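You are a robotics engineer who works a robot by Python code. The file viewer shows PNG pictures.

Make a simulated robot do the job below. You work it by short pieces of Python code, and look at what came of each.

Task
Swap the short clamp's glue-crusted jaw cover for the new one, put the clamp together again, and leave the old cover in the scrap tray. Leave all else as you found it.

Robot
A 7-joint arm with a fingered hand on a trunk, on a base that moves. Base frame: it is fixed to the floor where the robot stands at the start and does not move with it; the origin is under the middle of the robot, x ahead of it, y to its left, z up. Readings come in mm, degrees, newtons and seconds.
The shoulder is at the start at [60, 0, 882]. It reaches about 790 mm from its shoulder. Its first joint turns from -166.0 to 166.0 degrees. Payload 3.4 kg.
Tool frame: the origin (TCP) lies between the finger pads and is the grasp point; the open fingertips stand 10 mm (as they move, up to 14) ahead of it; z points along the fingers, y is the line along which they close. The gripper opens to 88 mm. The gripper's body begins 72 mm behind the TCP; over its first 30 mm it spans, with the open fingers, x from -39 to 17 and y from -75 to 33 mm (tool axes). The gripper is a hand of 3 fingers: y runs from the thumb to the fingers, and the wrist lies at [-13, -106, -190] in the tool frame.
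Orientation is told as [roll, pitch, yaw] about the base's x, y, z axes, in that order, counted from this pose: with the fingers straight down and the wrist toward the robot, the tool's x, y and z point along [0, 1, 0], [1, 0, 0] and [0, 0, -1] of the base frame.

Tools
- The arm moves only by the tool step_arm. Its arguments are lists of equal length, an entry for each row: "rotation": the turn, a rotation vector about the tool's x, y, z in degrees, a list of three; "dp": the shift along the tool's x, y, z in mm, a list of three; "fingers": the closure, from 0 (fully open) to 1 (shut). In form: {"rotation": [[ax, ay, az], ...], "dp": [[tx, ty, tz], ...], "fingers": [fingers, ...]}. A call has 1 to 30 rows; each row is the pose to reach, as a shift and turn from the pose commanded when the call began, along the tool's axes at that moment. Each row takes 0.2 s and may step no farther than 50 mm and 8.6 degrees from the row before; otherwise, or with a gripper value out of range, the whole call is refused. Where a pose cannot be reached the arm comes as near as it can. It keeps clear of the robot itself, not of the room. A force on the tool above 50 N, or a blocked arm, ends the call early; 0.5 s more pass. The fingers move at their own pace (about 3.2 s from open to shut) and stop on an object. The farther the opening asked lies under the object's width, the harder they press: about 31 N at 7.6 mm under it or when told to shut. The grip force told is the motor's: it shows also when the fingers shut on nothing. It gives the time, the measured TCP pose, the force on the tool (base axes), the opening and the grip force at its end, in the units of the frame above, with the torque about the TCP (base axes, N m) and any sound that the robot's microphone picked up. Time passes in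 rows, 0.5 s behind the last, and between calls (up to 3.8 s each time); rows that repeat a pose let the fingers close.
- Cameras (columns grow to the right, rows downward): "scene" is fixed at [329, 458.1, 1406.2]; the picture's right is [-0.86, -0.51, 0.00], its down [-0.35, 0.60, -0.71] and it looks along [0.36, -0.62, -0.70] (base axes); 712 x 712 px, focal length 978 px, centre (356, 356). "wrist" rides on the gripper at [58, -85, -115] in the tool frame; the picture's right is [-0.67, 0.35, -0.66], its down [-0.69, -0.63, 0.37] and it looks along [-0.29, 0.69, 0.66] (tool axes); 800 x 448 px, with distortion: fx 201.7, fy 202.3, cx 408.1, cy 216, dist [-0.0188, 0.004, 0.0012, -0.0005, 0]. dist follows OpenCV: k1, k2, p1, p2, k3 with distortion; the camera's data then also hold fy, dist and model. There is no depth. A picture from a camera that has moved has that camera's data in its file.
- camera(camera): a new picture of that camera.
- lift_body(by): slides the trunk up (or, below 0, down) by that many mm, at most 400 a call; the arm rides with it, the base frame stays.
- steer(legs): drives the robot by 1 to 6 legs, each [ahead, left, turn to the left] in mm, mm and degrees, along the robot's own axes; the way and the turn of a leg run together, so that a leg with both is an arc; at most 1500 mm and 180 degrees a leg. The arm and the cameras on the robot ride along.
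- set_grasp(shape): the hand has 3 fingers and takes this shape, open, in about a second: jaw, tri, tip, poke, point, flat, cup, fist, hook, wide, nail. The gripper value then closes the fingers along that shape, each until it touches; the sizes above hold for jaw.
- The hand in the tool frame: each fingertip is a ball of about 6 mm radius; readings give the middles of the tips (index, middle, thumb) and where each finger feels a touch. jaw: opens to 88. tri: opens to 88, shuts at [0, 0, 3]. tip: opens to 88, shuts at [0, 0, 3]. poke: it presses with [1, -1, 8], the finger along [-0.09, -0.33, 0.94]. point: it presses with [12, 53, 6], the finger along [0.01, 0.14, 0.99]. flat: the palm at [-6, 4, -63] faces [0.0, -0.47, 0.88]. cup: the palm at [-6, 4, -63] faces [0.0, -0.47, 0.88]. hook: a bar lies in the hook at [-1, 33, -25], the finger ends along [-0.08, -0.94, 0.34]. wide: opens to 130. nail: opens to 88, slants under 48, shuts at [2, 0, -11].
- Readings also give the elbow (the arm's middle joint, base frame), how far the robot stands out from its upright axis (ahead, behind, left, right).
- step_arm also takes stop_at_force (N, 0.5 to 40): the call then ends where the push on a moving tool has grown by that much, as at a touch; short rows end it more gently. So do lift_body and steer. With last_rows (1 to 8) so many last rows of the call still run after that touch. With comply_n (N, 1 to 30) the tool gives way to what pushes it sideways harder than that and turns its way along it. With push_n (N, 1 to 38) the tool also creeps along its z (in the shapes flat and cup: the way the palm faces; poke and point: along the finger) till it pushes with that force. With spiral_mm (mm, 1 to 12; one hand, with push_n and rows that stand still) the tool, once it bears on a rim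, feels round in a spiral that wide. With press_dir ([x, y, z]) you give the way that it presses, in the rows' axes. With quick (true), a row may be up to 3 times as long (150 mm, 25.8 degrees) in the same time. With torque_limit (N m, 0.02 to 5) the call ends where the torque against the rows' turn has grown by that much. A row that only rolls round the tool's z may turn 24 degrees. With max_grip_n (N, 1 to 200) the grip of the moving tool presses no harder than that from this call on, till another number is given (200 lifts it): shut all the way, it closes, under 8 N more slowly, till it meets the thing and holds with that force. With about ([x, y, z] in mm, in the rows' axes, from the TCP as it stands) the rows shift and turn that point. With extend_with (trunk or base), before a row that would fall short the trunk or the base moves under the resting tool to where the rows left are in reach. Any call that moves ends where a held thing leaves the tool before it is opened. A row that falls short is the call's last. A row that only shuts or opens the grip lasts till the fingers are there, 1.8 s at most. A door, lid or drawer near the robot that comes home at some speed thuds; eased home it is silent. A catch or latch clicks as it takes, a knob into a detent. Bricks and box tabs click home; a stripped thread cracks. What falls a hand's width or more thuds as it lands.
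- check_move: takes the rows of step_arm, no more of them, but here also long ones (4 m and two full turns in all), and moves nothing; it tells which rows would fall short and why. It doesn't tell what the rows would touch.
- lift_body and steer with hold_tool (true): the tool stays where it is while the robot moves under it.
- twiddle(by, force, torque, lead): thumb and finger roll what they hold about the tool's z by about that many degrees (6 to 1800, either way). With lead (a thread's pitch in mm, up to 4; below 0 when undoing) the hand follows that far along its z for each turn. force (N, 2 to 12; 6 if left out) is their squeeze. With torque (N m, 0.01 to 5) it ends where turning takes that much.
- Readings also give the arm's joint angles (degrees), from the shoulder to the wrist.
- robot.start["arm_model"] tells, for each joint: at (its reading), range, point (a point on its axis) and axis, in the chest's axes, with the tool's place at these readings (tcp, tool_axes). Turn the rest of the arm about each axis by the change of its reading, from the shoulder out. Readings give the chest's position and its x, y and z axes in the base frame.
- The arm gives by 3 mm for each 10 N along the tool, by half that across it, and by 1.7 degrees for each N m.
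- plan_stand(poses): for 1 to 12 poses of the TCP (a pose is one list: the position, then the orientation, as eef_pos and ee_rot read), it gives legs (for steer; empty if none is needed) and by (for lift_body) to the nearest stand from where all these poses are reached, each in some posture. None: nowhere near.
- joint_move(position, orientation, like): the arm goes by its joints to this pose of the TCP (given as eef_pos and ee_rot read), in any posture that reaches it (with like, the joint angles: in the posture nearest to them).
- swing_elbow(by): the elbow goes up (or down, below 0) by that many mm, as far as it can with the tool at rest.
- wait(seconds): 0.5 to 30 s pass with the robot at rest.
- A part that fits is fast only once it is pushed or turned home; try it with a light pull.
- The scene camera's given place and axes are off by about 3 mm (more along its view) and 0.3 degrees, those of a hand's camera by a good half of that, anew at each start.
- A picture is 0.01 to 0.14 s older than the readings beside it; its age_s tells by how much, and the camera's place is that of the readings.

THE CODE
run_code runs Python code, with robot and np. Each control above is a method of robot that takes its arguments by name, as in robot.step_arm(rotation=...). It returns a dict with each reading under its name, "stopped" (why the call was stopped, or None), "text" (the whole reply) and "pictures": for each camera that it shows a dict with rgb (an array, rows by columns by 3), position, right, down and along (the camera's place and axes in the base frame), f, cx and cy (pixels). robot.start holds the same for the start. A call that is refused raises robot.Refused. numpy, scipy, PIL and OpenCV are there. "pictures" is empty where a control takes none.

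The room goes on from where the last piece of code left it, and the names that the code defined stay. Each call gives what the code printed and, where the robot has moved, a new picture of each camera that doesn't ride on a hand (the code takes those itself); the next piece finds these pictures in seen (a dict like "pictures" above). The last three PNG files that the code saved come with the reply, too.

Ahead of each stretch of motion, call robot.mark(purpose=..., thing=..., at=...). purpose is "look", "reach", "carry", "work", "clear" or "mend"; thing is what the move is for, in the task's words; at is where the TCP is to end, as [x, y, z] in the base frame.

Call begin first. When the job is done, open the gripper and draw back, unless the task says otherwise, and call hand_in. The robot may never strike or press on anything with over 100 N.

Request:
begin()

```text
The code runs in /workdir/runs/start0.
clock: 0.0
eef_pos: [381.4, 267.6, 1001.1]
ee_rot: [0.1, 0.0, 0.1]
force: [-0.1, 0.3, 0.3]
ft_torque: [-0.01, -0.04, -0.01]
grip_width: 87.7
gripper_force: 0.0
shape: jaw
fingertips: [[5.8, 49.3, 2.4], [-8.9, 50.8, 3.3], [0.1, -50.2, 0.9]]
joint angles: [-46.5, -2.2, 3.2, 89.7, -29.2, 69.3, 54.5]
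elbow: [77.2, 20.6, 1143.0]
trunk travel left (down, up): [-355.0, 235.0]
robot x, y, heading: [-0.0, -0.7, 0.1]
stands out: [444.0, 245.0, 345.0, 236.0]
chest position: [-0.7, 0.7, 881.4]
chest axes: [[1.0, 0.0, 0.0006], [0.0, 1.0, -0.0009], [-0.0006, 0.0009, 1.0]]
at 0 s; pictures: scene
```

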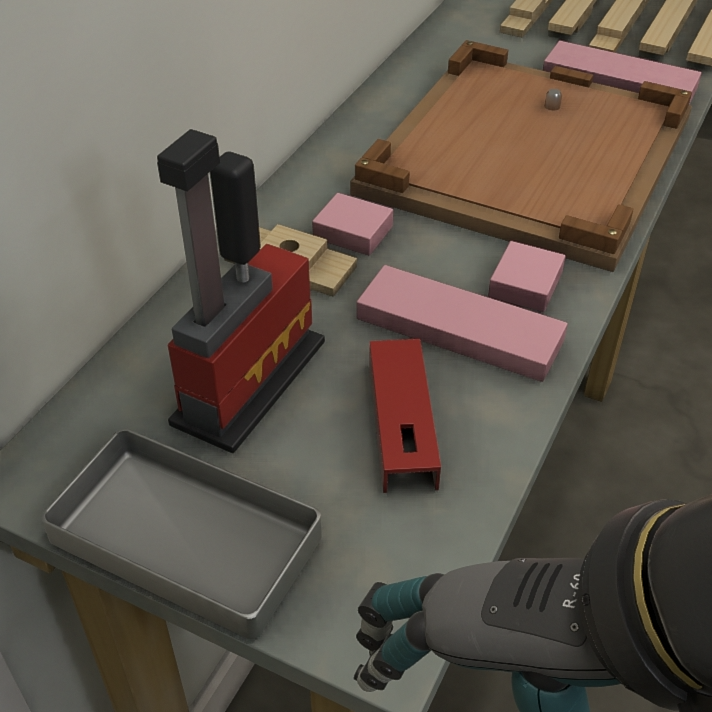

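```python
from PIL import Image
import cv2, json
print({k:v for k,v in robot.start.items() if k not in('pictures',)})
s=robot.camera(camera='scene'); w=robot.camera(camera='wrist')
S0=s['pictures']['scene']; W0=w['pictures']['wrist']
print({k:v for k,v in S0.items() if k!='rgb'}); print({k:v for k,v in W0.items() if k!='rgb'})
def crop(p,box,sc,name):
    im=Image.fromarray(np.asarray(p['rgb'] if isinstance(p,dict) else p).astype(np.uint8)).crop(box)
    im=im.resize((int(im.width*sc),int(im.height*sc)),Image.BICUBIC); im.save(name)
crop(S0,(130,110,370,470),3.5,'a.png')
crop(S0,(330,310,490,510),5,'b.png')
crop(W0,(0,0,800,448),1.8,'c.png')
```

```text
{'stopped': None, 'text': 'clock: 0.0\neef_pos: [381.4, 267.6, 1001.1]\nee_rot: [0.1, 0.0, 0.1]\nforce: [-0.1, 0.3, 0.3]\nft_torque: [-0.01, -0.04, -0.01]\ngrip_width: 87.7\ngripper_force: 0.0\nshape: jaw\nfingertips: [[5.8, 49.3, 2.4], [-8.9, 50.8, 3.3], [0.1, -50.2, 0.9]]\njoint angles: [-46.5, -2.2, 3.2, 89.7, -29.2, 69.3, 54.5]\nelbow: [77.2, 20.6, 1143.0]\ntrunk travel left (down, up): [-355.0, 235.0]\nrobot x, y, heading: [-0.0, -0.7, 0.1]\nstands out: [444.0, 245.0, 345.0, 236.0]\nchest position: [-0.7, 0.7, 881.4]\nchest axes: [[1.0, 0.0, 0.0006], [0.0, 1.0, -0.0009], [-0.0006, 0.0009, 1.0]]', 'clock': 0.0, 'eef_pos': [381.4, 267.6, 1001.1], 'ee_rot': [0.1, 0.0, 0.1], 'force': [-0.1, 0.3, 0.3], 'ft_torque': [-0.01, -0.04, -0.01], 'grip_width': 87.7, 'gripper_force': 0.0, 'shape': 'jaw', 'fingertips': [[5.8, 49.3, 2.4], [-8.9, 50.8, 3.3], [0.1, -50.2, 0.9]], 'joint angles': [-46.5, -2.2, 3.2, 89.7, -29.2, 69.3, 54.5], 'elbow': [77.2, 20.6, 1143.0], 'trunk travel left (down, up)': [-355.0, 235.0], 'robot x, y, heading': [-0.0, -0.7, 0.1], 'stands out': [444.0, 245.0, 345.0, 236.0], 'chest position': [-0.7, 0.7, 881.4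], 'chest axes': [[1.0, 0.0, 0.0006], [0.0, 1.0, -0.0009], [-0.0006, 0.0009, 1.0]], 'arm_model': {'at': [-46.52, -2.18, 3.15, 89.65, -29.2, 69.28, 54.48], 'range': [[-164.0, 164.0], [-84.0, 118.0], [-147.0, 147.0], [2.0, 147.0], [-164.0, 164.0], [-115.0, 115.0], [-172.0, 172.0]], 'point': [[60.4, -0.6, -153.2], [60.5, -0.8, 0.3], [58.5, -3.0, 78.4], [76.0, 17.9, 261.8], [139.2, 92.5, 300.4], [275.8, 253.3, 309.8], [317.9, 253.4, 253.9]], 'axis': [[-0.0006, 0.0009, -1.0], [-0.7256, 0.6882, 0.001], [-0.0256, -0.0285, 0.9993], [-0.7623, 0.6472, -0.0011], [0.6466, 0.7616, 0.0444], [-0.651, 0.5811, -0.4884], [0.6008, 0.0012, -0.7994]], 'slides': [False, False, False, False, False, False, False], 'tcp': [381.5, 266.2, 119.9], 'tool_axes': [[-0.0005, 1.0, 0.001], [1.0, 0.0005, -0.0013], [-0.0013, 0.001, -1.0]]}}
{'position': array([ 329. ,  458.1, 1406.2]), 'right': array([-0.8623, -0.5065,  0.    ]), 'down': array([-0.3547,  0.6039, -0.7138]), 'along': array([ 0.3615, -0.6155, -0.7003]), 'f': 978.1, 'cx': 356.0, 'cy': 356.0, 'age_s': 0.093}
{'position': array([ 294.2,  326.3, 1116.4]), 'right': array([ 0.3492, -0.6699,  0.6552]), 'down': array([-0.6296, -0.6856, -0.3654]), 'along': array([ 0.694 , -0.2849, -0.6612]), 'f': 201.7, 'cx': 408.1, 'cy': 216.0, 'fy': 202.3, 'dist': array([-0.0188,  0.004 ,  0.0012, -0.0005,  0.    ]), 'model': 'radial', 'age_s': 0.036}
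at 0 s; pictures: a.png, b.png, c.png
```

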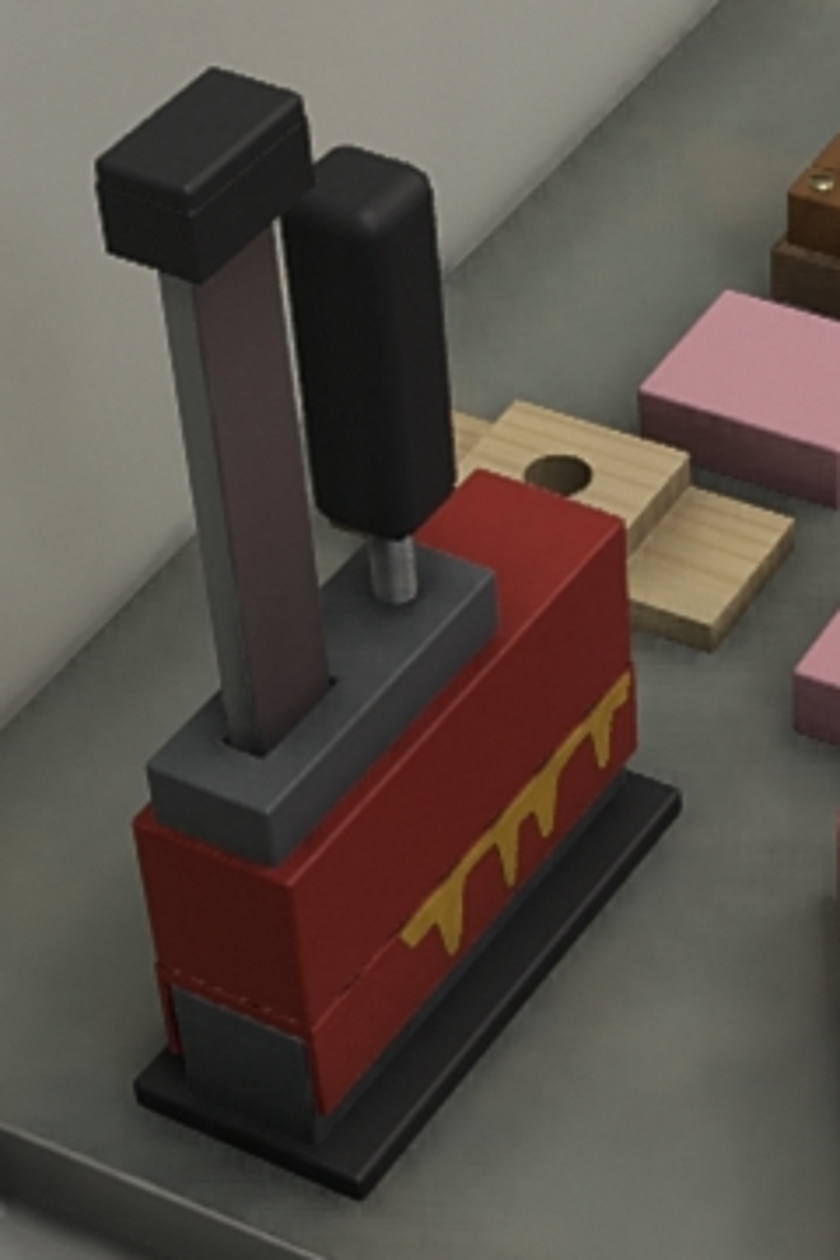

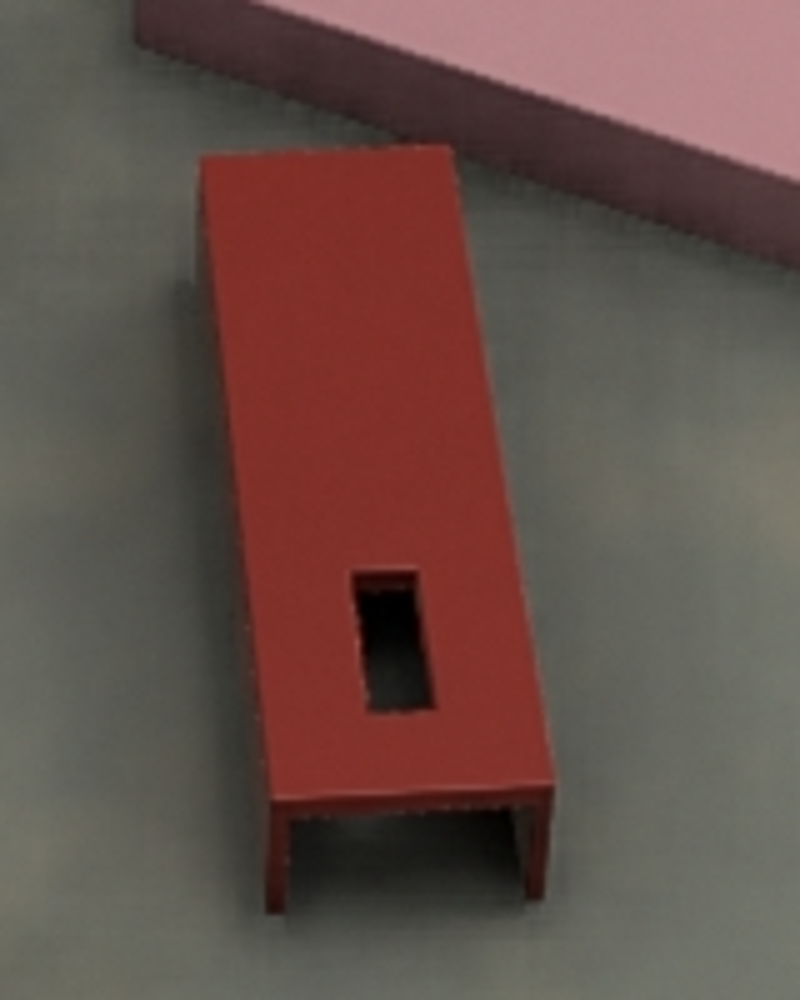

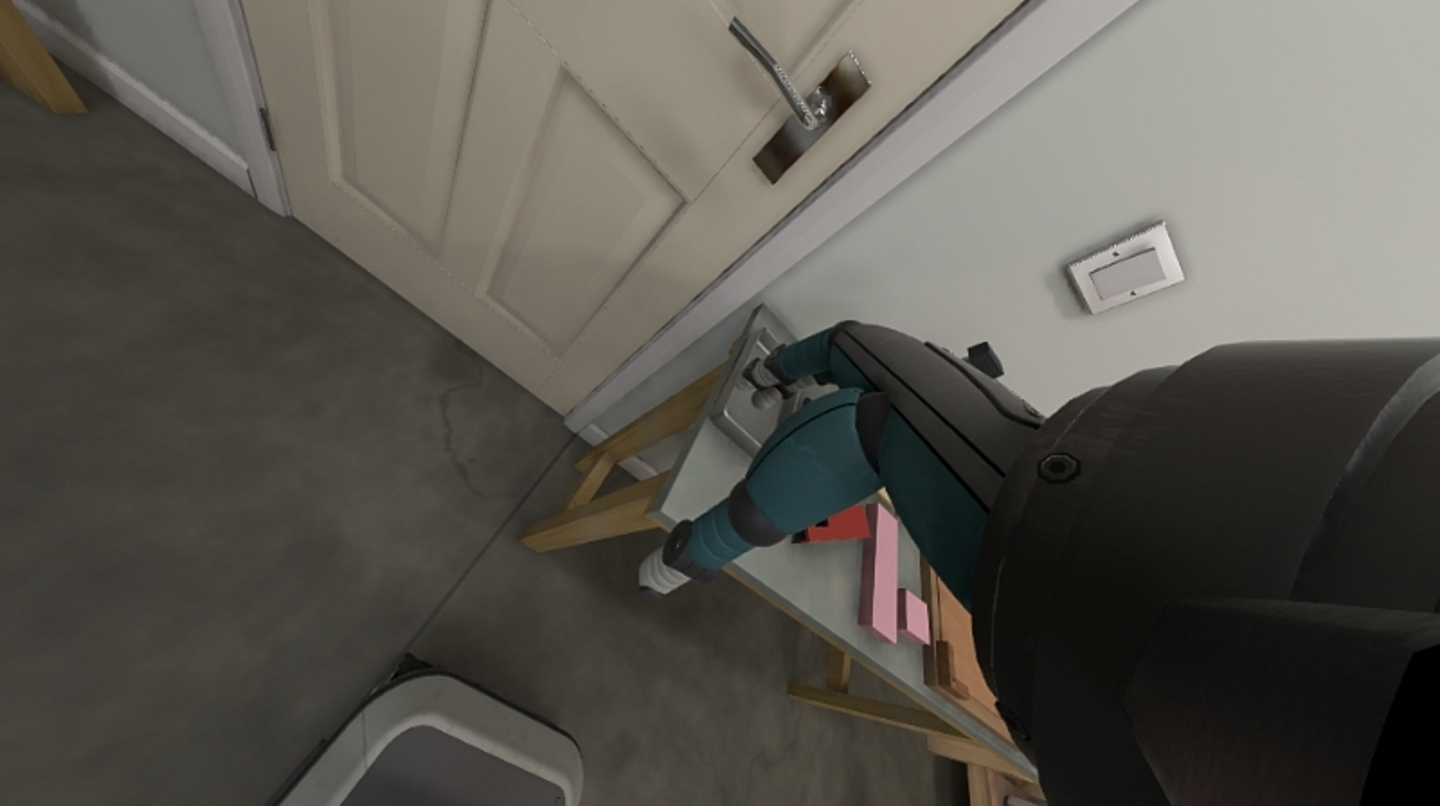

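```python
def Rcam(p): return np.array([p['right'],p['down'],p['along']],float)
def Kcam(p): return np.array([[p['f'],0,p['cx']],[0,p.get('fy',p['f']),p['cy']],[0,0,1.]])
def ray(p,uv):
    d=p.get('dist',None)
    q=cv2.undistortPoints(np.array([[uv]],float),Kcam(p),None if d is None else np.array(d,float))[0,0]
    v=Rcam(p).T@np.array([q[0],q[1],1.]); return v/np.linalg.norm(v)
def proj(p,X):
    X=np.atleast_2d(np.array(X,float)); c=(X-p['position'])@Rcam(p).T
    d=p.get('dist',None)
    uv,_=cv2.projectPoints(c.reshape(-1,1,3),np.zeros(3),np.zeros(3),Kcam(p),np.zeros(5) if d is None else np.array(d,float))
    return uv.reshape(-1,2)
def onz(p,uv,z):
    v=ray(p,uv); t=(z-p['position'][2])/v[2]; return p['position']+t*v
def tri(obs):
    A=np.zeros((3,3));b=np.zeros(3)
    for p,uv in obs:
        v=ray(p,uv);M=np.eye(3)-np.outer(v,v);A+=M;b+=M@p['position']
    X=np.linalg.solve(A,b)
    return X,[np.round(proj(p,X)[0]-uv,1) for p,uv in obs]
np.set_printoptions(precision=1,suppress=True)
s2=robot.camera(camera='scene')['pictures']['scene']
print(np.abs(s2['rgb'].astype(float)-S0['rgb']).mean())
from PIL import ImageDraw
def gcrop(p,box,sc,name,step=10,gain=1.0,pts=None,lines=None):
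    a=np.asarray(p['rgb'] if isinstance(p,dict) else p).astype(float)
    a=255*np.clip(a/255*gain,0,1)
    im=Image.fromarray(a.astype(np.uint8)).crop(box)
    im=im.resize((int(im.width*sc),int(im.height*sc)),Image.BICUBIC)
    d=ImageDraw.Draw(im)
    f=lambda u,v:((u-box[0]+.5)*sc,(v-box[1]+.5)*sc)
    if step:
        for u in range(-(-box[0]//step)*step,box[2],step):
            x,_=f(u,0); d.line([(x,0),(x,8)],fill=(255,255,0)); d.text((x+2,8),str(u),fill=(255,255,0))
        for v in range(-(-box[1]//step)*step,box[3],step):
            _,y=f(0,v); d.line([(0,y),(8,y)],fill=(255,255,0)); d.text((10,y-5),str(v),fill=(255,255,0))
    if pts is not None:
        for u,v in pts:
            x,y=f(u,v); d.ellipse([x-2,y-2,x+2,y+2],outline=(0,255,0))
    if lines is not None:
        for a_,b_ in lines: d.line([f(*a_),f(*b_)],fill=(0,255,255))
    im.save(name)
gcrop(W0,(420,250,560,390),7,'a.png',gain=1.3)
gcrop(S0,(340,220,600,500),3.6,'b.png',step=20,gain=1.3)
gcrop(W0,(340,150,580,310),5,'c.png',gain=1.3)
```

```text
0.799074453983083
at 0 s; pictures: a.png, b.png, c.png
```

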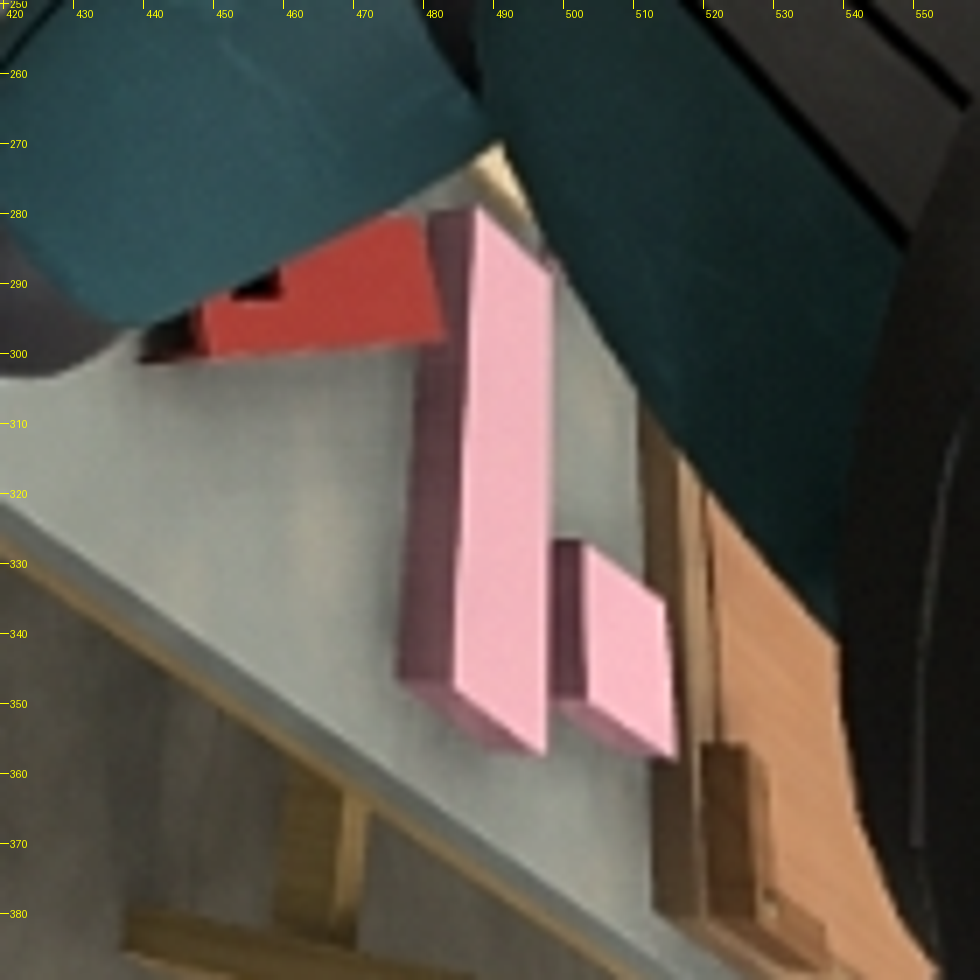

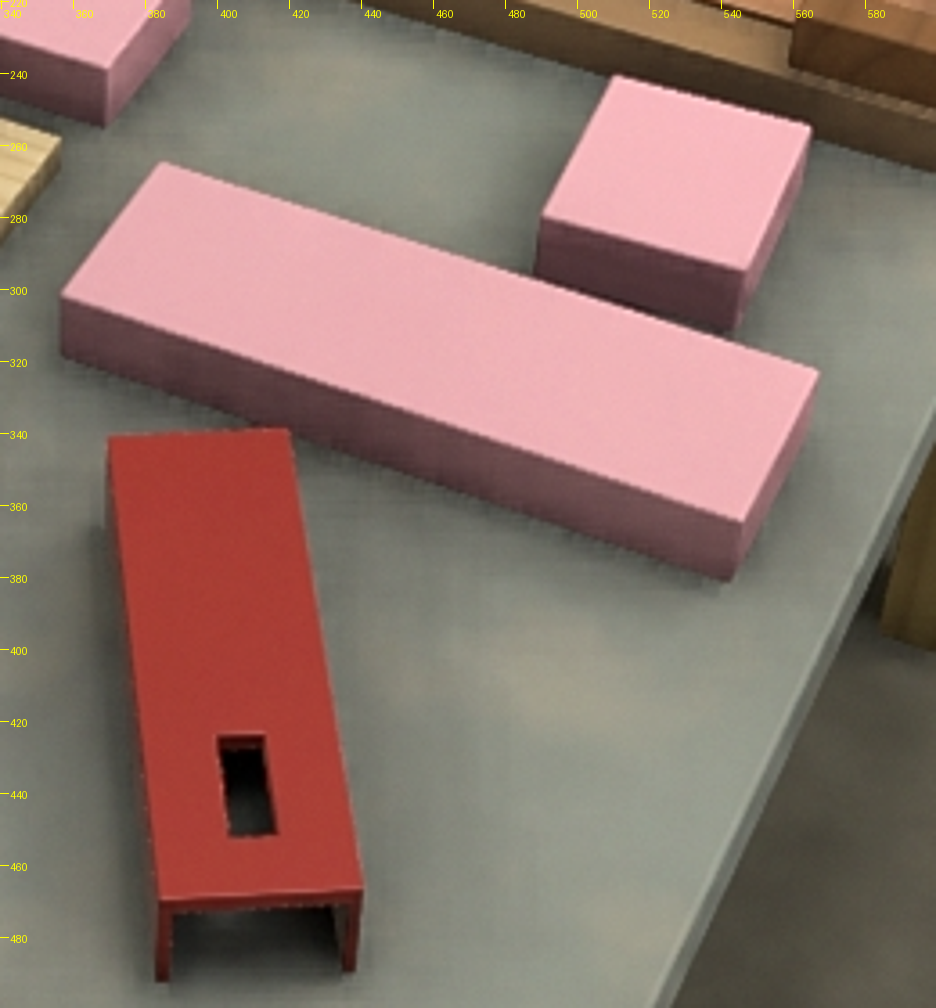

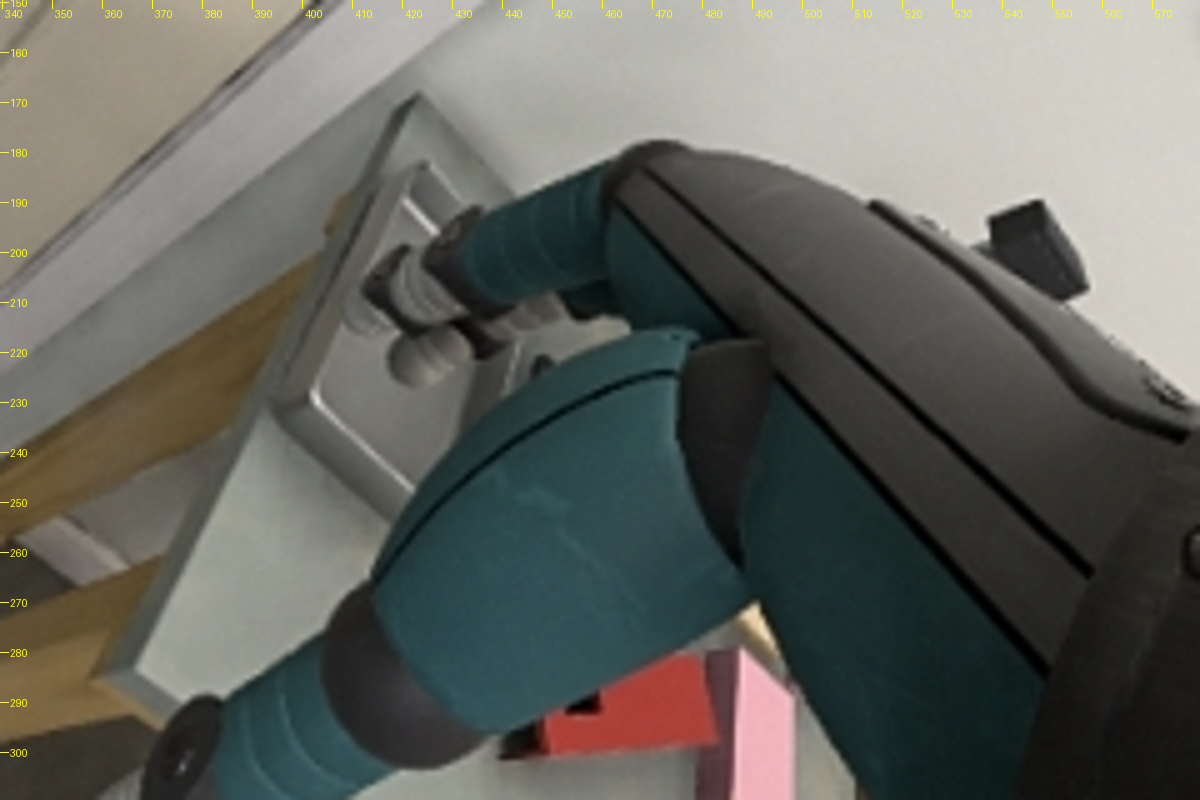

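```python
pairs={'pinkTop near-right':((545.5,364),(484.3,347)),'pinkTop far-right':((567,323),(497.5,357.5)),'pinkTop near-left':((356.5,301),(487.5,279)),
'pinkbot near-right':((542.5,381),(476.3,346.5)),'small far right':((565,254.5),(516.2,358)),'small near left':((490,279.5),(503,326.7)),
'cover far right':((420,338.5),(483,298.3)),'cover far left':((369.5,341),(479,280.3)),'cover near right':((440.5,466.5),(449.5,300.5)),'cover bot near right':((438.3,489.3),(439.3,301.3))}
for k,(a,b) in pairs.items(): print(k,*tri([(S0,a),(W0,b)]))
gcrop(S0,(145,120,275,290),6,'a.png',gain=2.2)
gcrop(S0,(155,230,335,460),5,'b.png',gain=1.8)
```

```text
pinkTop near-right [ 491.1 -141.1  809. ] [array([-0.2,  0. ]), array([0. , 0.1])]
pinkTop far-right [ 495.  -202.   807.2] [array([ 0.1, -0.1]), array([-0., -0.])]
pinkTop near-left [ 674.7 -131.3  807.2] [array([-0., -0.]), array([0., 0.])]
pinkbot near-right [ 491.3 -142.   786.9] [array([-0.3,  0.1]), array([0.1, 0.2])]
small far right [ 533.5 -294.2  807.3] [array([ 0.3, -0.1]), array([-0.1, -0.1])]
small near left [ 580.4 -220.8  808.6] [array([ 0.1, -0.1]), array([-0., -0.])]
cover far right [ 597.4 -109.8  813.8] [array([-0.2,  0.1]), array([0.1, 0.1])]
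cover far left [633.4 -82.  815.7] [array([-0.9,  0.5]), array([0.2, 0.3])]
cover near right [515.5  12.7 817. ] [array([-0.5,  0.3]), array([0.2, 0.2])]
cover bot near right [515.9  12.8 787.8] [array([-1. ,  0.7]), array([0.3, 0.4])]
at 0 s; pictures: a.png, b.png
```

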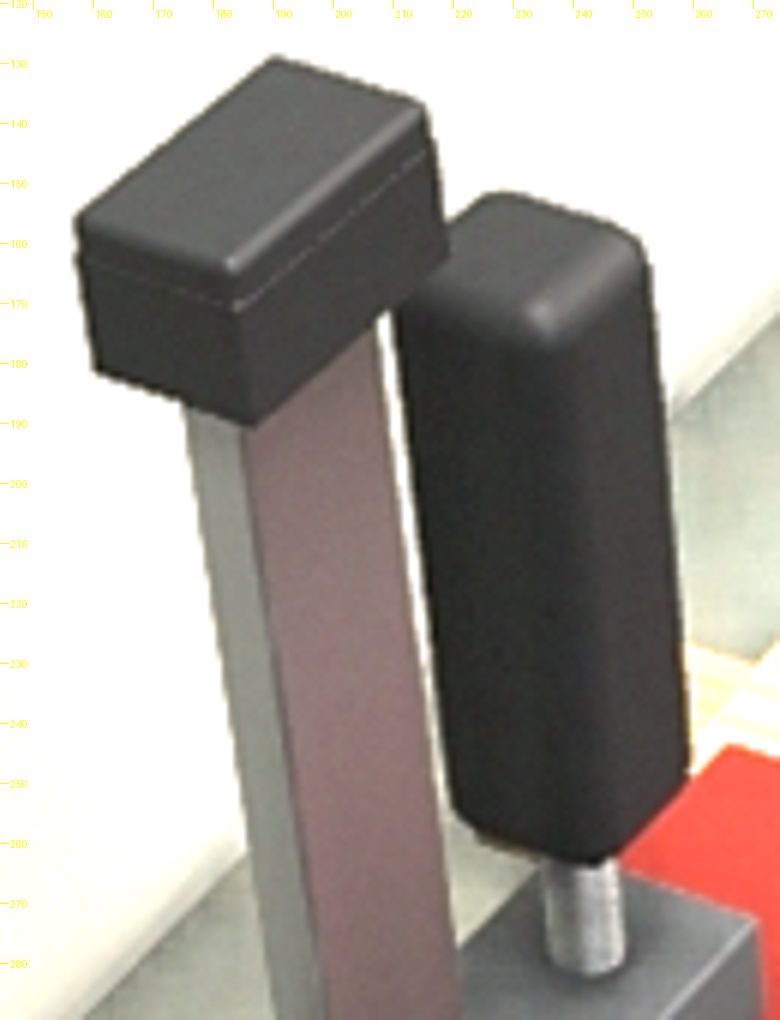

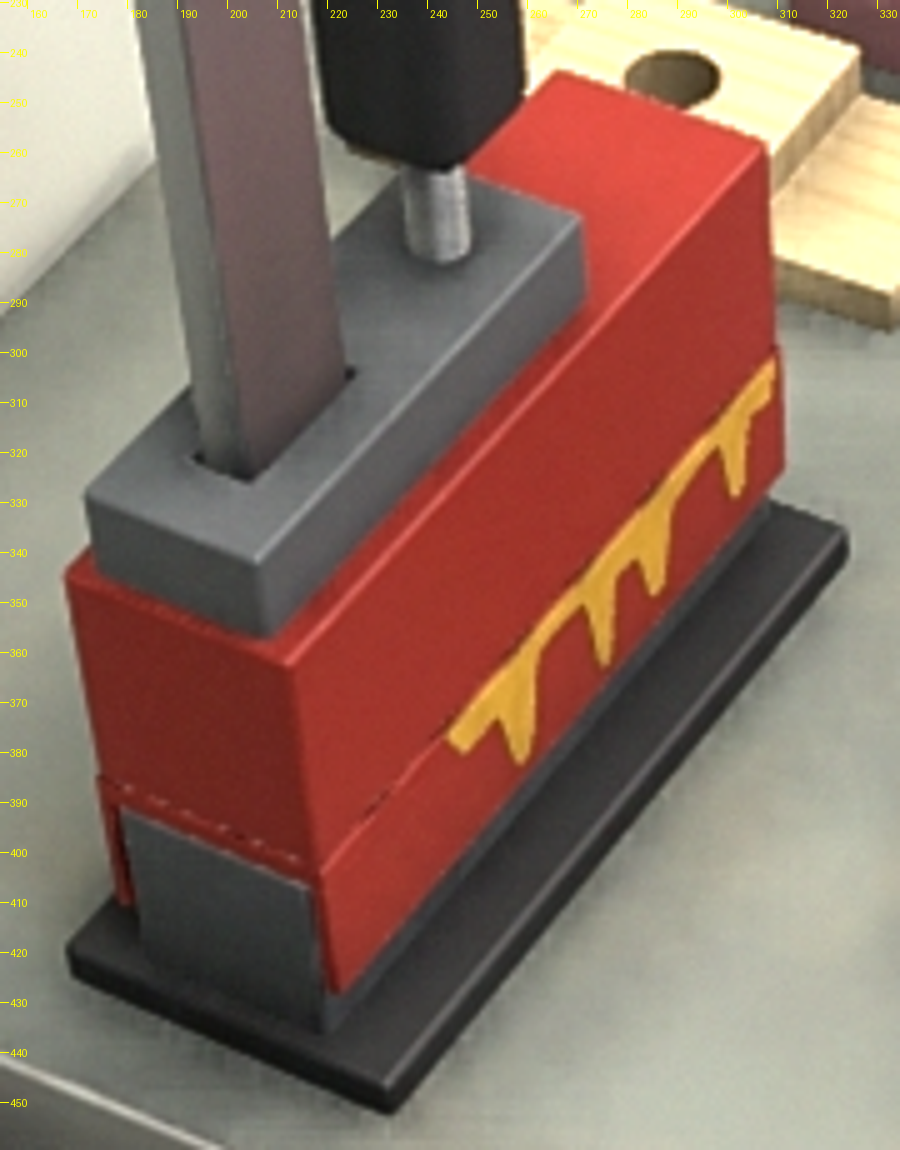

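```python
ZT=787.
for k,uv in {'base near-right':(232.5,452.5),'base near-left':(168.5,424.5),'base far-right':(324.5,340.5),'newcover bl':(383,492),'newcover br':(438.3,489.3),'tray':(252,640),'table corner':(0,529)}.items(): print(k,onz(S0,uv,ZT))
for z in (813,815,817):
    P=[onz(S0,uv,z) for uv in [(369.5,341),(420,338.5),(440.5,466.5),(384,469.5)]]
    print(z,P,[np.linalg.norm(P[i]-P[i-1]) for i in range(4)])
from scipy.optimize import least_squares
# clamp frame: origin bar centre, a along the jaw (away from cam), b to the left
def cf(o,th,a,b,z): return np.array([o[0]+a*np.cos(th)-b*np.sin(th),o[1]+a*np.sin(th)+b*np.cos(th),z])
names=['ox','oy','th','ba0','ba1','bw','ca0','ca1','cw','czb','czt','jw','jzt','ga0','ga1','gw','gzt','kl','kw','kzb','kzt','bl','bt','fw','fzb']
x0=dict(ox=680,oy=70,th=-1.6,ba0=-35,ba1=120,bw=27,ca0=-30,ca1=115,cw=22,czb=803,czt=830,jw=21,jzt=875,ga0=-28,ga1=70,gw=15,gzt=890,kl=18,kw=10,kzb=1020,kzt=1040,bl=13,bt=4,fw=18,fzb=795)
def model(v):
    return [((v['ba0'],-v['bw'],ZT),(232.5,453)),((v['ba0'],v['bw'],ZT),(168,424.7)),((v['ba1'],-v['bw'],ZT),(325,340.5)),
    ((v['ca0'],-v['cw'],v['czb']),(222,428.5)),((v['ca0'],v['cw'],v['czb']),(178,410)),((v['ca1'],-v['cw'],v['czb']),(311.5,323.5)),
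    ((v['ca0'],-v['cw'],v['czt']),(218.7,404)),((v['ca0'],v['cw'],v['czt']),(173.7,385)),((v['ca1'],-v['cw'],v['czt']),(310.5,299)),
    ((v['ca0'],-v['jw'],v['jzt']),(212.3,362.3)),((v['ca0'],v['jw'],v['jzt']),(167.3,344.3)),((v['ca1'],-v['jw'],v['jzt']),(307.7,257.7)),((v['ca1'],v['jw'],v['jzt']),(266,243.2)),
    ((v['ga0'],-v['gw'],v['jzt']),(208,357.3)),((v['ga0'],v['gw'],v['jzt']),(173.5,344)),((v['ga1'],-v['gw'],v['jzt']),(271.7,288)),
    ((v['ga0'],-v['gw'],v['gzt']),(206,342)),((v['ga0'],v['gw'],v['gzt']),(171,328.3)),((v['ga1'],-v['gw'],v['gzt']),(271,272.3)),
    ((-v['kl'],-v['kw'],v['kzb']),(186.5,190.7)),((-v['kl'],v['kw'],v['kzb']),(160,181.5)),((v['kl'],-v['kw'],v['kzb']),(219.5,162.7)),
    ((-v['kl'],-v['kw'],v['kzt']),(183,164)),((-v['kl'],v['kw'],v['kzt']),(156,155)),((v['kl'],-v['kw'],v['kzt']),(216.5,136)),((v['kl'],v['kw'],v['kzt']),(190,128)),
    ((-v['bl'],-v['bt'],v['gzt']),(203.5,325)),((-v['bl'],v['bt'],v['gzt']),(195.3,322)),((v['bl'],-v['bt'],v['gzt']),(223.7,304.5)),
    ((v['ca0'],-v['fw'],v['fzb']),(220,436)),((v['ca0'],v['fw'],v['fzb']),(183,420))]
def res(x):
    v=dict(zip(names,x)); return np.concatenate([proj(S0,cf((v['ox'],v['oy']),v['th'],*m))[0]-uv for m,uv in model(v)])
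r=least_squares(res,[x0[n] for n in names]); V=dict(zip(names,r.x)); print({k:round(v,1) for k,v in V.items()},np.degrees(V['th']),np.abs(r.fun).max())
o=(V['ox'],V['oy'])
cap=[cf(o,V['th'],a*V['kl'],b*V['kw'],z) for a in(-1,1) for b in(-1,1) for z in (V['kzb'],V['kzt'])]
gcrop(W0,(500,170,580,230),10,'a.png',gain=1.5,pts=proj(W0,cap))
for uv in [(125,431),(322,511),(252,620),(44,518)]: print(onz(S0,uv,ZT+28))
for uv in [(0,450),(262,185),(440,0)]: print('wall',onz(S0,uv,ZT))
for uv in [(0,527),(350,690),(432,690),(590,356),(700,110)]: print('edge',onz(S0,uv,ZT))
```

```text
base near-right [678.8  62.9 787. ]
base near-left [743.3  65.2 787. ]
base far-right [683.9 -89.  787. ]
newcover bl [552.3  35.6 787. ]
newcover br [515.8  11.1 787. ]
tray [567.9 194.5 787. ]
table corner [787.9 215.1 787. ]
813 [array([634.5, -85.5, 813. ]), array([ 597.7, -110.9,  813. ]), array([516.6,   9.2, 813. ]), array([553.,  34., 813.])] [np.float64(144.6890179699679), np.float64(44.69555040098081), np.float64(144.87071768975522), np.float64(44.04188798431506)]
815 [array([633.5, -83.7, 815. ]), array([ 596.8, -109. ,  815. ]), array([515.9,  10.7, 815. ]), array([552.2,  35.4, 815. ])] [np.float64(144.2011925553691), np.float64(44.54485737872537), np.float64(144.38227966652605), np.float64(43.893398813767895)]
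817 [array([632.5, -81.9, 817. ]), array([ 595.9, -107. ,  817. ]), array([515.3,  12.2, 817. ]), array([551.4,  36.8, 817. ])] [np.float64(143.7133671407705), np.float64(44.39416435646995), np.float64(143.89384164329695), np.float64(43.7449096432206)]
{'ox': np.float64(712.1), 'oy': np.float64(29.2), 'th': np.float64(-1.5), 'ba0': np.float64(-35.3), 'ba1': np.float64(117.4), 'bw': np.float64(32.6), 'ca0': np.float64(-31.1), 'ca1': np.float64(112.5), 'cw': np.float64(21.9), 'czb': np.float64(807.3), 'czt': np.float64(836.8), 'jw': np.float64(20.9), 'jzt': np.float64(883.1), 'ga0': np.float64(-28.5), 'ga1': np.float64(64.0), 'gw': np.float64(15.8), 'gzt': np.float64(899.7), 'kl': np.float64(19.2), 'kw': np.float64(10.9), 'kzb': np.float64(1028.7), 'kzt': np.float64(1049.6), 'bl': np.float64(13.7), 'bt': np.float64(3.8), 'fw': np.float64(18.5), 'fzb': np.float64(796.4)} -88.01613007860058 0.6484925518921898
[750.2 106.1 815. ]
[572.7  93.1 815. ]
[565.7 194.2 815. ]
[746.3 202.5 815. ]
wall [845.4 157.6 787. ]
wall [ 873.8 -265.4  787. ]
wall [ 914.5 -777.2  787. ]
edge [789.3 213.8 787. ]
edge [490.1 191.7 787. ]
edge [442.7 163.8 787. ]
edge [ 466.2 -193.3  787. ]
edge [ 504.3 -666.1  787. ]
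at 0 s; pictures: a.png
```

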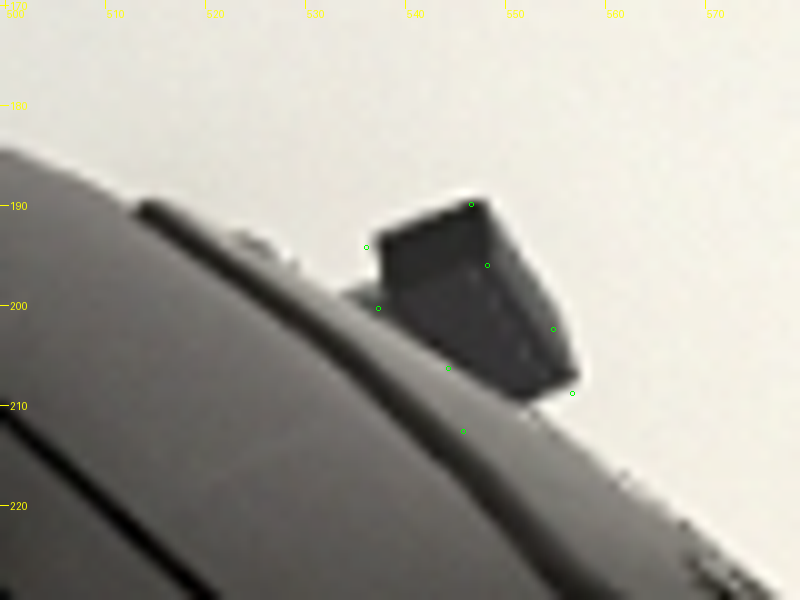

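```python
th=V['th']
def toc(X): 
    d=np.array(X[:2])-o; return np.array([d@[np.cos(th),np.sin(th)],d@[-np.sin(th),np.cos(th)],X[2]])
print('screw',toc(onz(S0,(242.3,277.3),V['gzt'])))
for z in (995,1000,1005,1010): print(toc(onz(S0,(232.5,162),z)))
P=[onz(S0,uv,816.5) for uv in [(369.5,341),(420,338.5),(440.5,466.5),(384,469.5)]]
Q=[onz(S0,uv,816.5) for uv in [(399.7,424),(413,423.5),(417,451.5),(403.3,452.2)]]
c=np.mean(P,0); ax=(P[0]+P[1]-P[2]-P[3]); ax/=np.linalg.norm(ax); bx=np.array([-ax[1],ax[0],0])
print(c,np.degrees(np.arctan2(ax[1],ax[0])),[np.array([(q-c)@ax,(q-c)@bx]) for q in Q+P])
print('base front',[onz(W0,np.array(uv)/1.8,z) for z in (200,300) for uv in [(410,672),(450,675),(570,735),(582,770)]])
poses=[[712,29,1040,0,0,2],[714,-23,985,0,0,2],[714,-23,1215,0,0,2],[500,100,935,0,0,2],[714,-23,825,0,0,2],[659,149,807,0,0,-87],[580,-45,805,0,0,34],[600,50,797,0,0,2]]
print(robot.plan_stand(poses=poses)['text'])
gcrop(S0,(30,410,450,712),2.6,'a.png',step=20,gain=1.4)
```

```text
screw [ 48.    1.5 899.7]
[ 65.7  12.6 995. ]
[  59.5    7.9 1000. ]
[  53.3    3.3 1005. ]
[  47.1   -1.3 1010. ]
[574.  -35.4 816.5] -55.81524817924981 [array([-26.3,   5.3]), array([-26.5,  -5.4]), array([-55.8,  -5.4]), array([-55.8,   5.3]), array([71.8, 22.2]), array([ 72.1, -22.2]), array([-71.9, -21.9]), array([-72. ,  21.9])]
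base front [array([223.3, 197.3, 200. ]), array([241.4, 140.7, 200. ]), array([ 243.9, -118.3,  200. ]), array([ 209.5, -175.4,  200. ]), array([231. , 211.3, 300. ]), array([247.2, 161. , 300. ]), array([249.4, -69.8, 300. ]), array([ 218.8, -120.6,  300. ])]
legs: [[225.0, -150.0, 0.0]]
by: 200.0
at 0 s; pictures: scene, a.png
```

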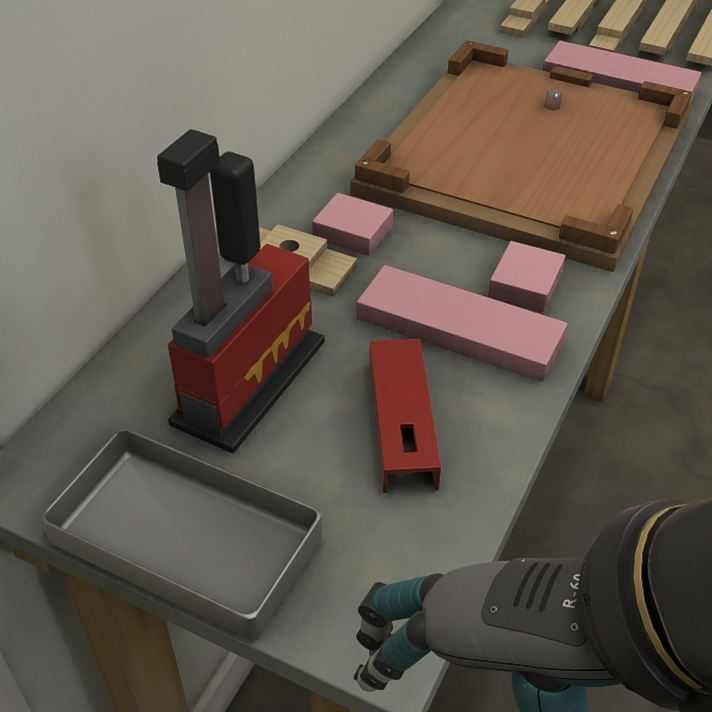

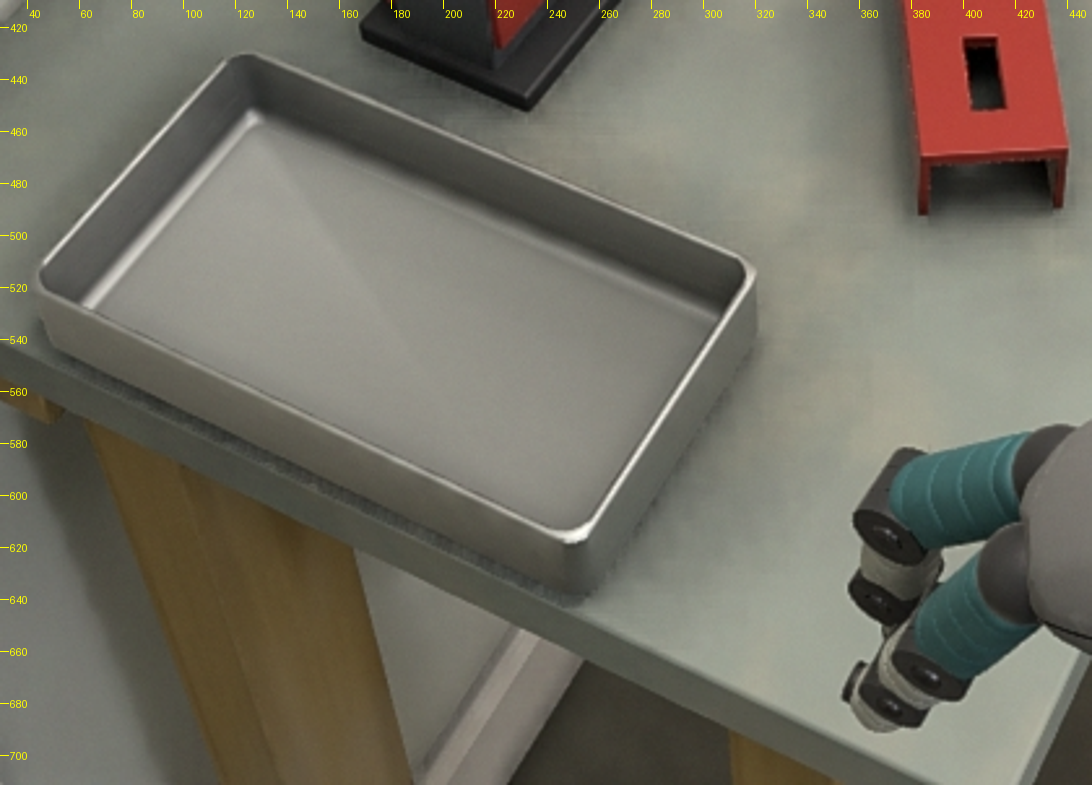

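```python
from scipy.spatial.transform import Rotation as Rot
print('legs',[onz(W0,np.array(uv)/1.8,0) for uv in [(521,541),(535,552),(574,468),(788,690)]])
AM=robot.start['arm_model']; q0=np.array(AM['at']); PT=np.array(AM['point']); AX=np.array(AM['axis']); RG=np.array(AM['range'])
R0=np.array([[0,1,0],[1,0,0],[0,0,-1.]]).T
def Rtool(rpy): return Rot.from_euler('xyz',rpy,degrees=True).as_matrix()@R0
def fk(q,chest):
    R=np.eye(3);t=np.zeros(3);pts=[]
    for i in range(7):
        pts.append(R@PT[i]+t+chest)
        Ri=Rot.from_rotvec(AX[i]/np.linalg.norm(AX[i])*np.radians(q[i]-q0[i])).as_matrix()
        t=t+R@(PT[i]-Ri@PT[i]); R=R@Ri
    return R@np.array(AM['tcp'])+t+chest,R@np.array(AM['tool_axes']).T,pts
def ik(p,rpy,chest,qi):
    Rt=Rtool(rpy)
    def f(q):
        P,R,_=fk(q,chest); return np.concatenate([P-p,200*Rot.from_matrix(R@Rt.T).as_rotvec(),0.01*(q-qi)])
    r=least_squares(f,np.clip(qi,RG[:,0]+1,RG[:,1]-1),bounds=(RG[:,0],RG[:,1])); return r.x,np.linalg.norm(r.fun[:6])
for chest in ([225,-150,1081],[150,0,1081],[140,0,1040],[170,-40,1060]):
    print(chest); q=q0.copy()
    for p in poses:
        q,e=ik(np.array(p[:3]),p[3:],np.array(chest,float),q); print('  ',p,q,round(e,1),fk(q,np.array(chest,float))[2][3])
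print(robot.plan_stand(poses=poses[:5])['text'])
print(robot.plan_stand(poses=[poses[5]])['text'])
print(robot.plan_stand(poses=[poses[2]])['text'])
```

```text
legs [array([500.7, 162.6,   0. ]), array([498.1, 116.6,   0. ]), array([729.1, 177.9,   0. ]), array([ 577.9, -903.5,    0. ])]
[225, -150, 1081]
   [712, 29, 1040, 0, 0, 2] [-32.5   7.1  -5.9 109.  -26.8  32.5  43.6] 0.0 [ 343.3 -118.4 1335.4]
   [714, -23, 985, 0, 0, 2] [-27.6   8.7  -9.  118.3 -27.6  19.5  40.4] 0.0 [ 352.5 -122.1 1333.6]
   [714, -23, 1215, 0, 0, 2] [-27.7   0.3  -8.7  84.3 -11.7  60.2  19.7] 0.0 [ 319.3 -139.2 1341.5]
   [500, 100, 935, 0, 0, 2] [-50.6  -0.1  14.4 140.4 -60.8  38.  112.1] 0.0 [ 299.8 -120.3 1341.8]
   [714, -23, 825, 0, 0, 2] [  -5.    34.9   14.9  119.8 -123.7   19.4  132.4] 0.0 [ 460.4 -126.8 1275.7]
   [659, 149, 807, 0, 0, -87] [-31.4  77.1  39.1  51.  -60.2  96.7 154.7] 0.0 [ 496.     2.9 1113.5]
   [580, -45, 805, 0, 0, 34] [  51.4   47.3   54.5  146.9 -160.1   27.5  109.4] 0.0 [ 435.3 -293.6 1242.9]
   [600, 50, 797, 0, 0, 2] [  19.1   60.8   58.3  132.9 -127.5   64.   125.8] 0.0 [ 518.2 -200.6 1192.4]
[150, 0, 1081]
   [712, 29, 1040, 0, 0, 2] [-1.7 14.5  0.3 99.4 -0.2 29.   0.1] 0.0 [ 309.1    2.1 1324.7]
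   [714, -23, 985, 0, 0, 2] [ 10.7  19.9   6.  103.    7.3  20.6 -13.7] 0.0 [ 329.8  -19.8 1314.5]
   [714, -23, 1215, 0, 0, 2] [ 9.3 14.4  4.9 67.1  3.3 61.8 -7.5] 0.0 [ 307.5  -13.8 1325. ]
   [500, 100, 935, 0, 0, 2] [ 54.8 -35.9  74.  147.   64.9  22.1 -33.2] 17.6 [ 154.   136.4 1298. ]
   [714, -23, 825, 0, 0, 2] [132.6 -74.9 111.6 104.5 119.6  49.4 -76.3] 0.0 [ 406.4  165.2 1137. ]
   [659, 149, 807, 0, 0, -87] [122.7 -60.8 147.   84.6 164.  -55.  -49.7] 45.4 [ 356.6  192.2 1183.3]
   [580, -45, 805, 0, 0, 34] [ 159.4  -45.6  136.9  126.2  108.2   54.3 -139. ] 0.0 [ 409.4   48.7 1245.6]
   [600, 50, 797, 0, 0, 2] [ 131.6  -44.   139.2  131.3  150.3   27.4 -125.5] 0.0 [ 359.9  133.5 1250.5]
[140, 0, 1040]
   [712, 29, 1040, 0, 0, 2] [-4.  14.5 -2.4 91.7  1.1 36.8 -0.8] 0.0 [ 298.9    4.4 1283.7]
   [714, -23, 985, 0, 0, 2] [  5.7  18.3   0.4  97.    9.   28.2 -13.9] 0.0 [ 314.4  -12.2 1276.6]
   [714, -23, 1215, 0, 0, 2] [ 4.6 21.7 -1.3 48.9  5.3 72.7 -7.5] 0.0 [ 328.2  -12.  1269.5]
   [500, 100, 935, 0, 0, 2] [ 25.7 -25.1  44.9 147.   19.3  17.1   3. ] 3.3 [ 131.2   59.3 1286.4]
   [714, -23, 825, 0, 0, 2] [ 13.4  36.9   9.5 103.1   0.8   3.8 -10.5] 0.0 [ 380.2  -37.8 1228.1]
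   [659, 149, 807, 0, 0, -87] [-47.1  61.  -28.6  68.8  -8.7  70.9 119.6] 0.0 [ 377.6  165.5 1140.1]
   [580, -45, 805, 0, 0, 34] [-14.   33.  -36.8 126.1 -84.7 -45.4  48. ] 0.0 [ 365.6   19.1 1243.5]
   [600, 50, 797, 0, 0, 2] [-48.   34.1 -42.4 131.4 -39.4 -19.8  58.2] 0.0 [ 329.6  107.6 1241.7]
[170, -40, 1060]
   [712, 29, 1040, 0, 0, 2] [-13.7   9.8  -6.2 101.5  -4.9  31.9   9.3] 0.0 [ 307.3  -26.  1311. ]
   [714, -23, 985, 0, 0, 2] [ -3.   13.5  -3.1 107.5   4.6  22.1  -5.4] 0.0 [ 324.7  -37.9 1305.4]
   [714, -23, 1215, 0, 0, 2] [-3.3 10.3 -3.7 68.4  2.1 64.3 -2.4] 0.0 [ 310.7  -38.6 1310.4]
   [500, 100, 935, 0, 0, 2] [ 40.4 -43.5  69.  147.   53.   26.9 -11.5] 11.5 [ 121.4   93.9 1257.7]
   [714, -23, 825, 0, 0, 2] [121.1 -75.8 105.9 111.3 118.8  51.3 -69.7] 0.0 [ 390.2  160.4 1115.2]
   [659, 149, 807, 0, 0, -87] [117.3 -57.6 147.   85.3 164.  -59.1 -47.4] 49.7 [ 355.2  159.5 1175.9]
   [580, -45, 805, 0, 0, 34] [ 149.8  -37.1  134.4  134.8  109.9   49.4 -138.5] 0.0 [ 395.3   26.5 1253.5]
   [600, 50, 797, 0, 0, 2] [ 117.8  -39.5  134.   135.3  153.3   21.9 -122. ] 0.0 [ 338.2  110.3 1246.3]
legs: [[225.0, -150.0, 0.0]]
by: 200.0
legs: [[150.0, 150.0, 0.0]]
by: 0.0
legs: [[225.0, 0.0, 0.0]]
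by: 200.0
at 0 s; pictures: scene
```

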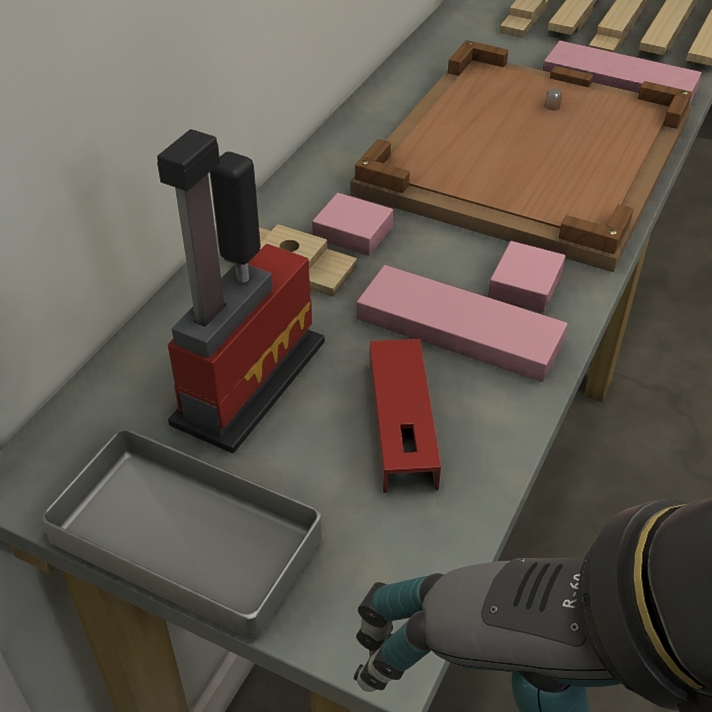

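```python
def show(r):
    print({k:r.get(k) for k in ('stopped','eef_pos','ee_rot','force','ft_torque','grip_width','gripper_force','fingertips','joint angles')})
    known=('clock','eef_pos','ee_rot','force:','ft_torque','grip_width','gripper_force','shape','fingertips','joint angles','elbow','trunk travel','robot x','stands out','chest axes')
    print(' | '.join(l for l in r['text'].split('\n') if not l.startswith(known)))
robot.mark(purpose='reach',thing="the short clamp's end cap",at=[712,29,1041])
r=robot.lift_body(by=160); show(r)
r=robot.steer(legs=[[140,-45,0]]); print(r['text']); last=r
PICS={'0':(S0,W0,robot.start)}
def snap(name):
    s=robot.camera(camera='scene')['pictures']['scene']; w=robot.camera(camera='wrist')['pictures']['wrist']
    PICS[name]=(s,w,last); return s,w
S1,W1=snap('1'); print(S1['position'],W1['position'])
gcrop(W1,(200,60,700,448),2.4,'a.png',step=20,gain=1.2)
```

```text
{'stopped': None, 'eef_pos': [380.1, 267.9, 1160.0], 'ee_rot': [0.0, 0.0, 0.1], 'force': [0.8, 0.3, 0.3], 'ft_torque': [0.01, -0.01, -0.02], 'grip_width': 87.6, 'gripper_force': 0.1, 'fingertips': [[5.8, 49.3, 2.4], [-8.9, 50.8, 3.3], [0.1, -50.2, 0.9]], 'joint angles': [-46.0, -2.3, 3.8, 89.9, -29.3, 69.2, 54.6]}
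chest position: [-0.4, 1.3, 1042.2]
clock: 3.9
eef_pos: [518.8, 226.1, 1160.9]
ee_rot: [-0.1, -0.1, 0.2]
force: [-0.5, 0.1, -0.2]
ft_torque: [0.0, -0.03, 0.01]
grip_width: 87.6
gripper_force: 0.2
shape: jaw
fingertips: [[5.8, 49.3, 2.4], [-8.9, 50.8, 3.3], [0.1, -50.2, 0.9]]
joint angles: [-45.9, -2.2, 3.8, 89.7, -29.2, 69.3, 54.5]
elbow: [215.2, -27.5, 1301.6]
trunk travel left (down, up): [-515.0, 75.0]
robot x, y, heading: [138.5, -44.0, 0.3]
stands out: [442.0, 280.0, 346.0, 270.0]
chest position: [139.5, -43.0, 1041.9]
chest axes: [[1.0, 0.0029, 0.0016], [-0.0029, 1.0, -0.0012], [-0.0016, 0.0012, 1.0]]
[ 329.   458.1 1406.2] [ 432.1  283.7 1277.7]
at 4 s; pictures: scene, a.png
```

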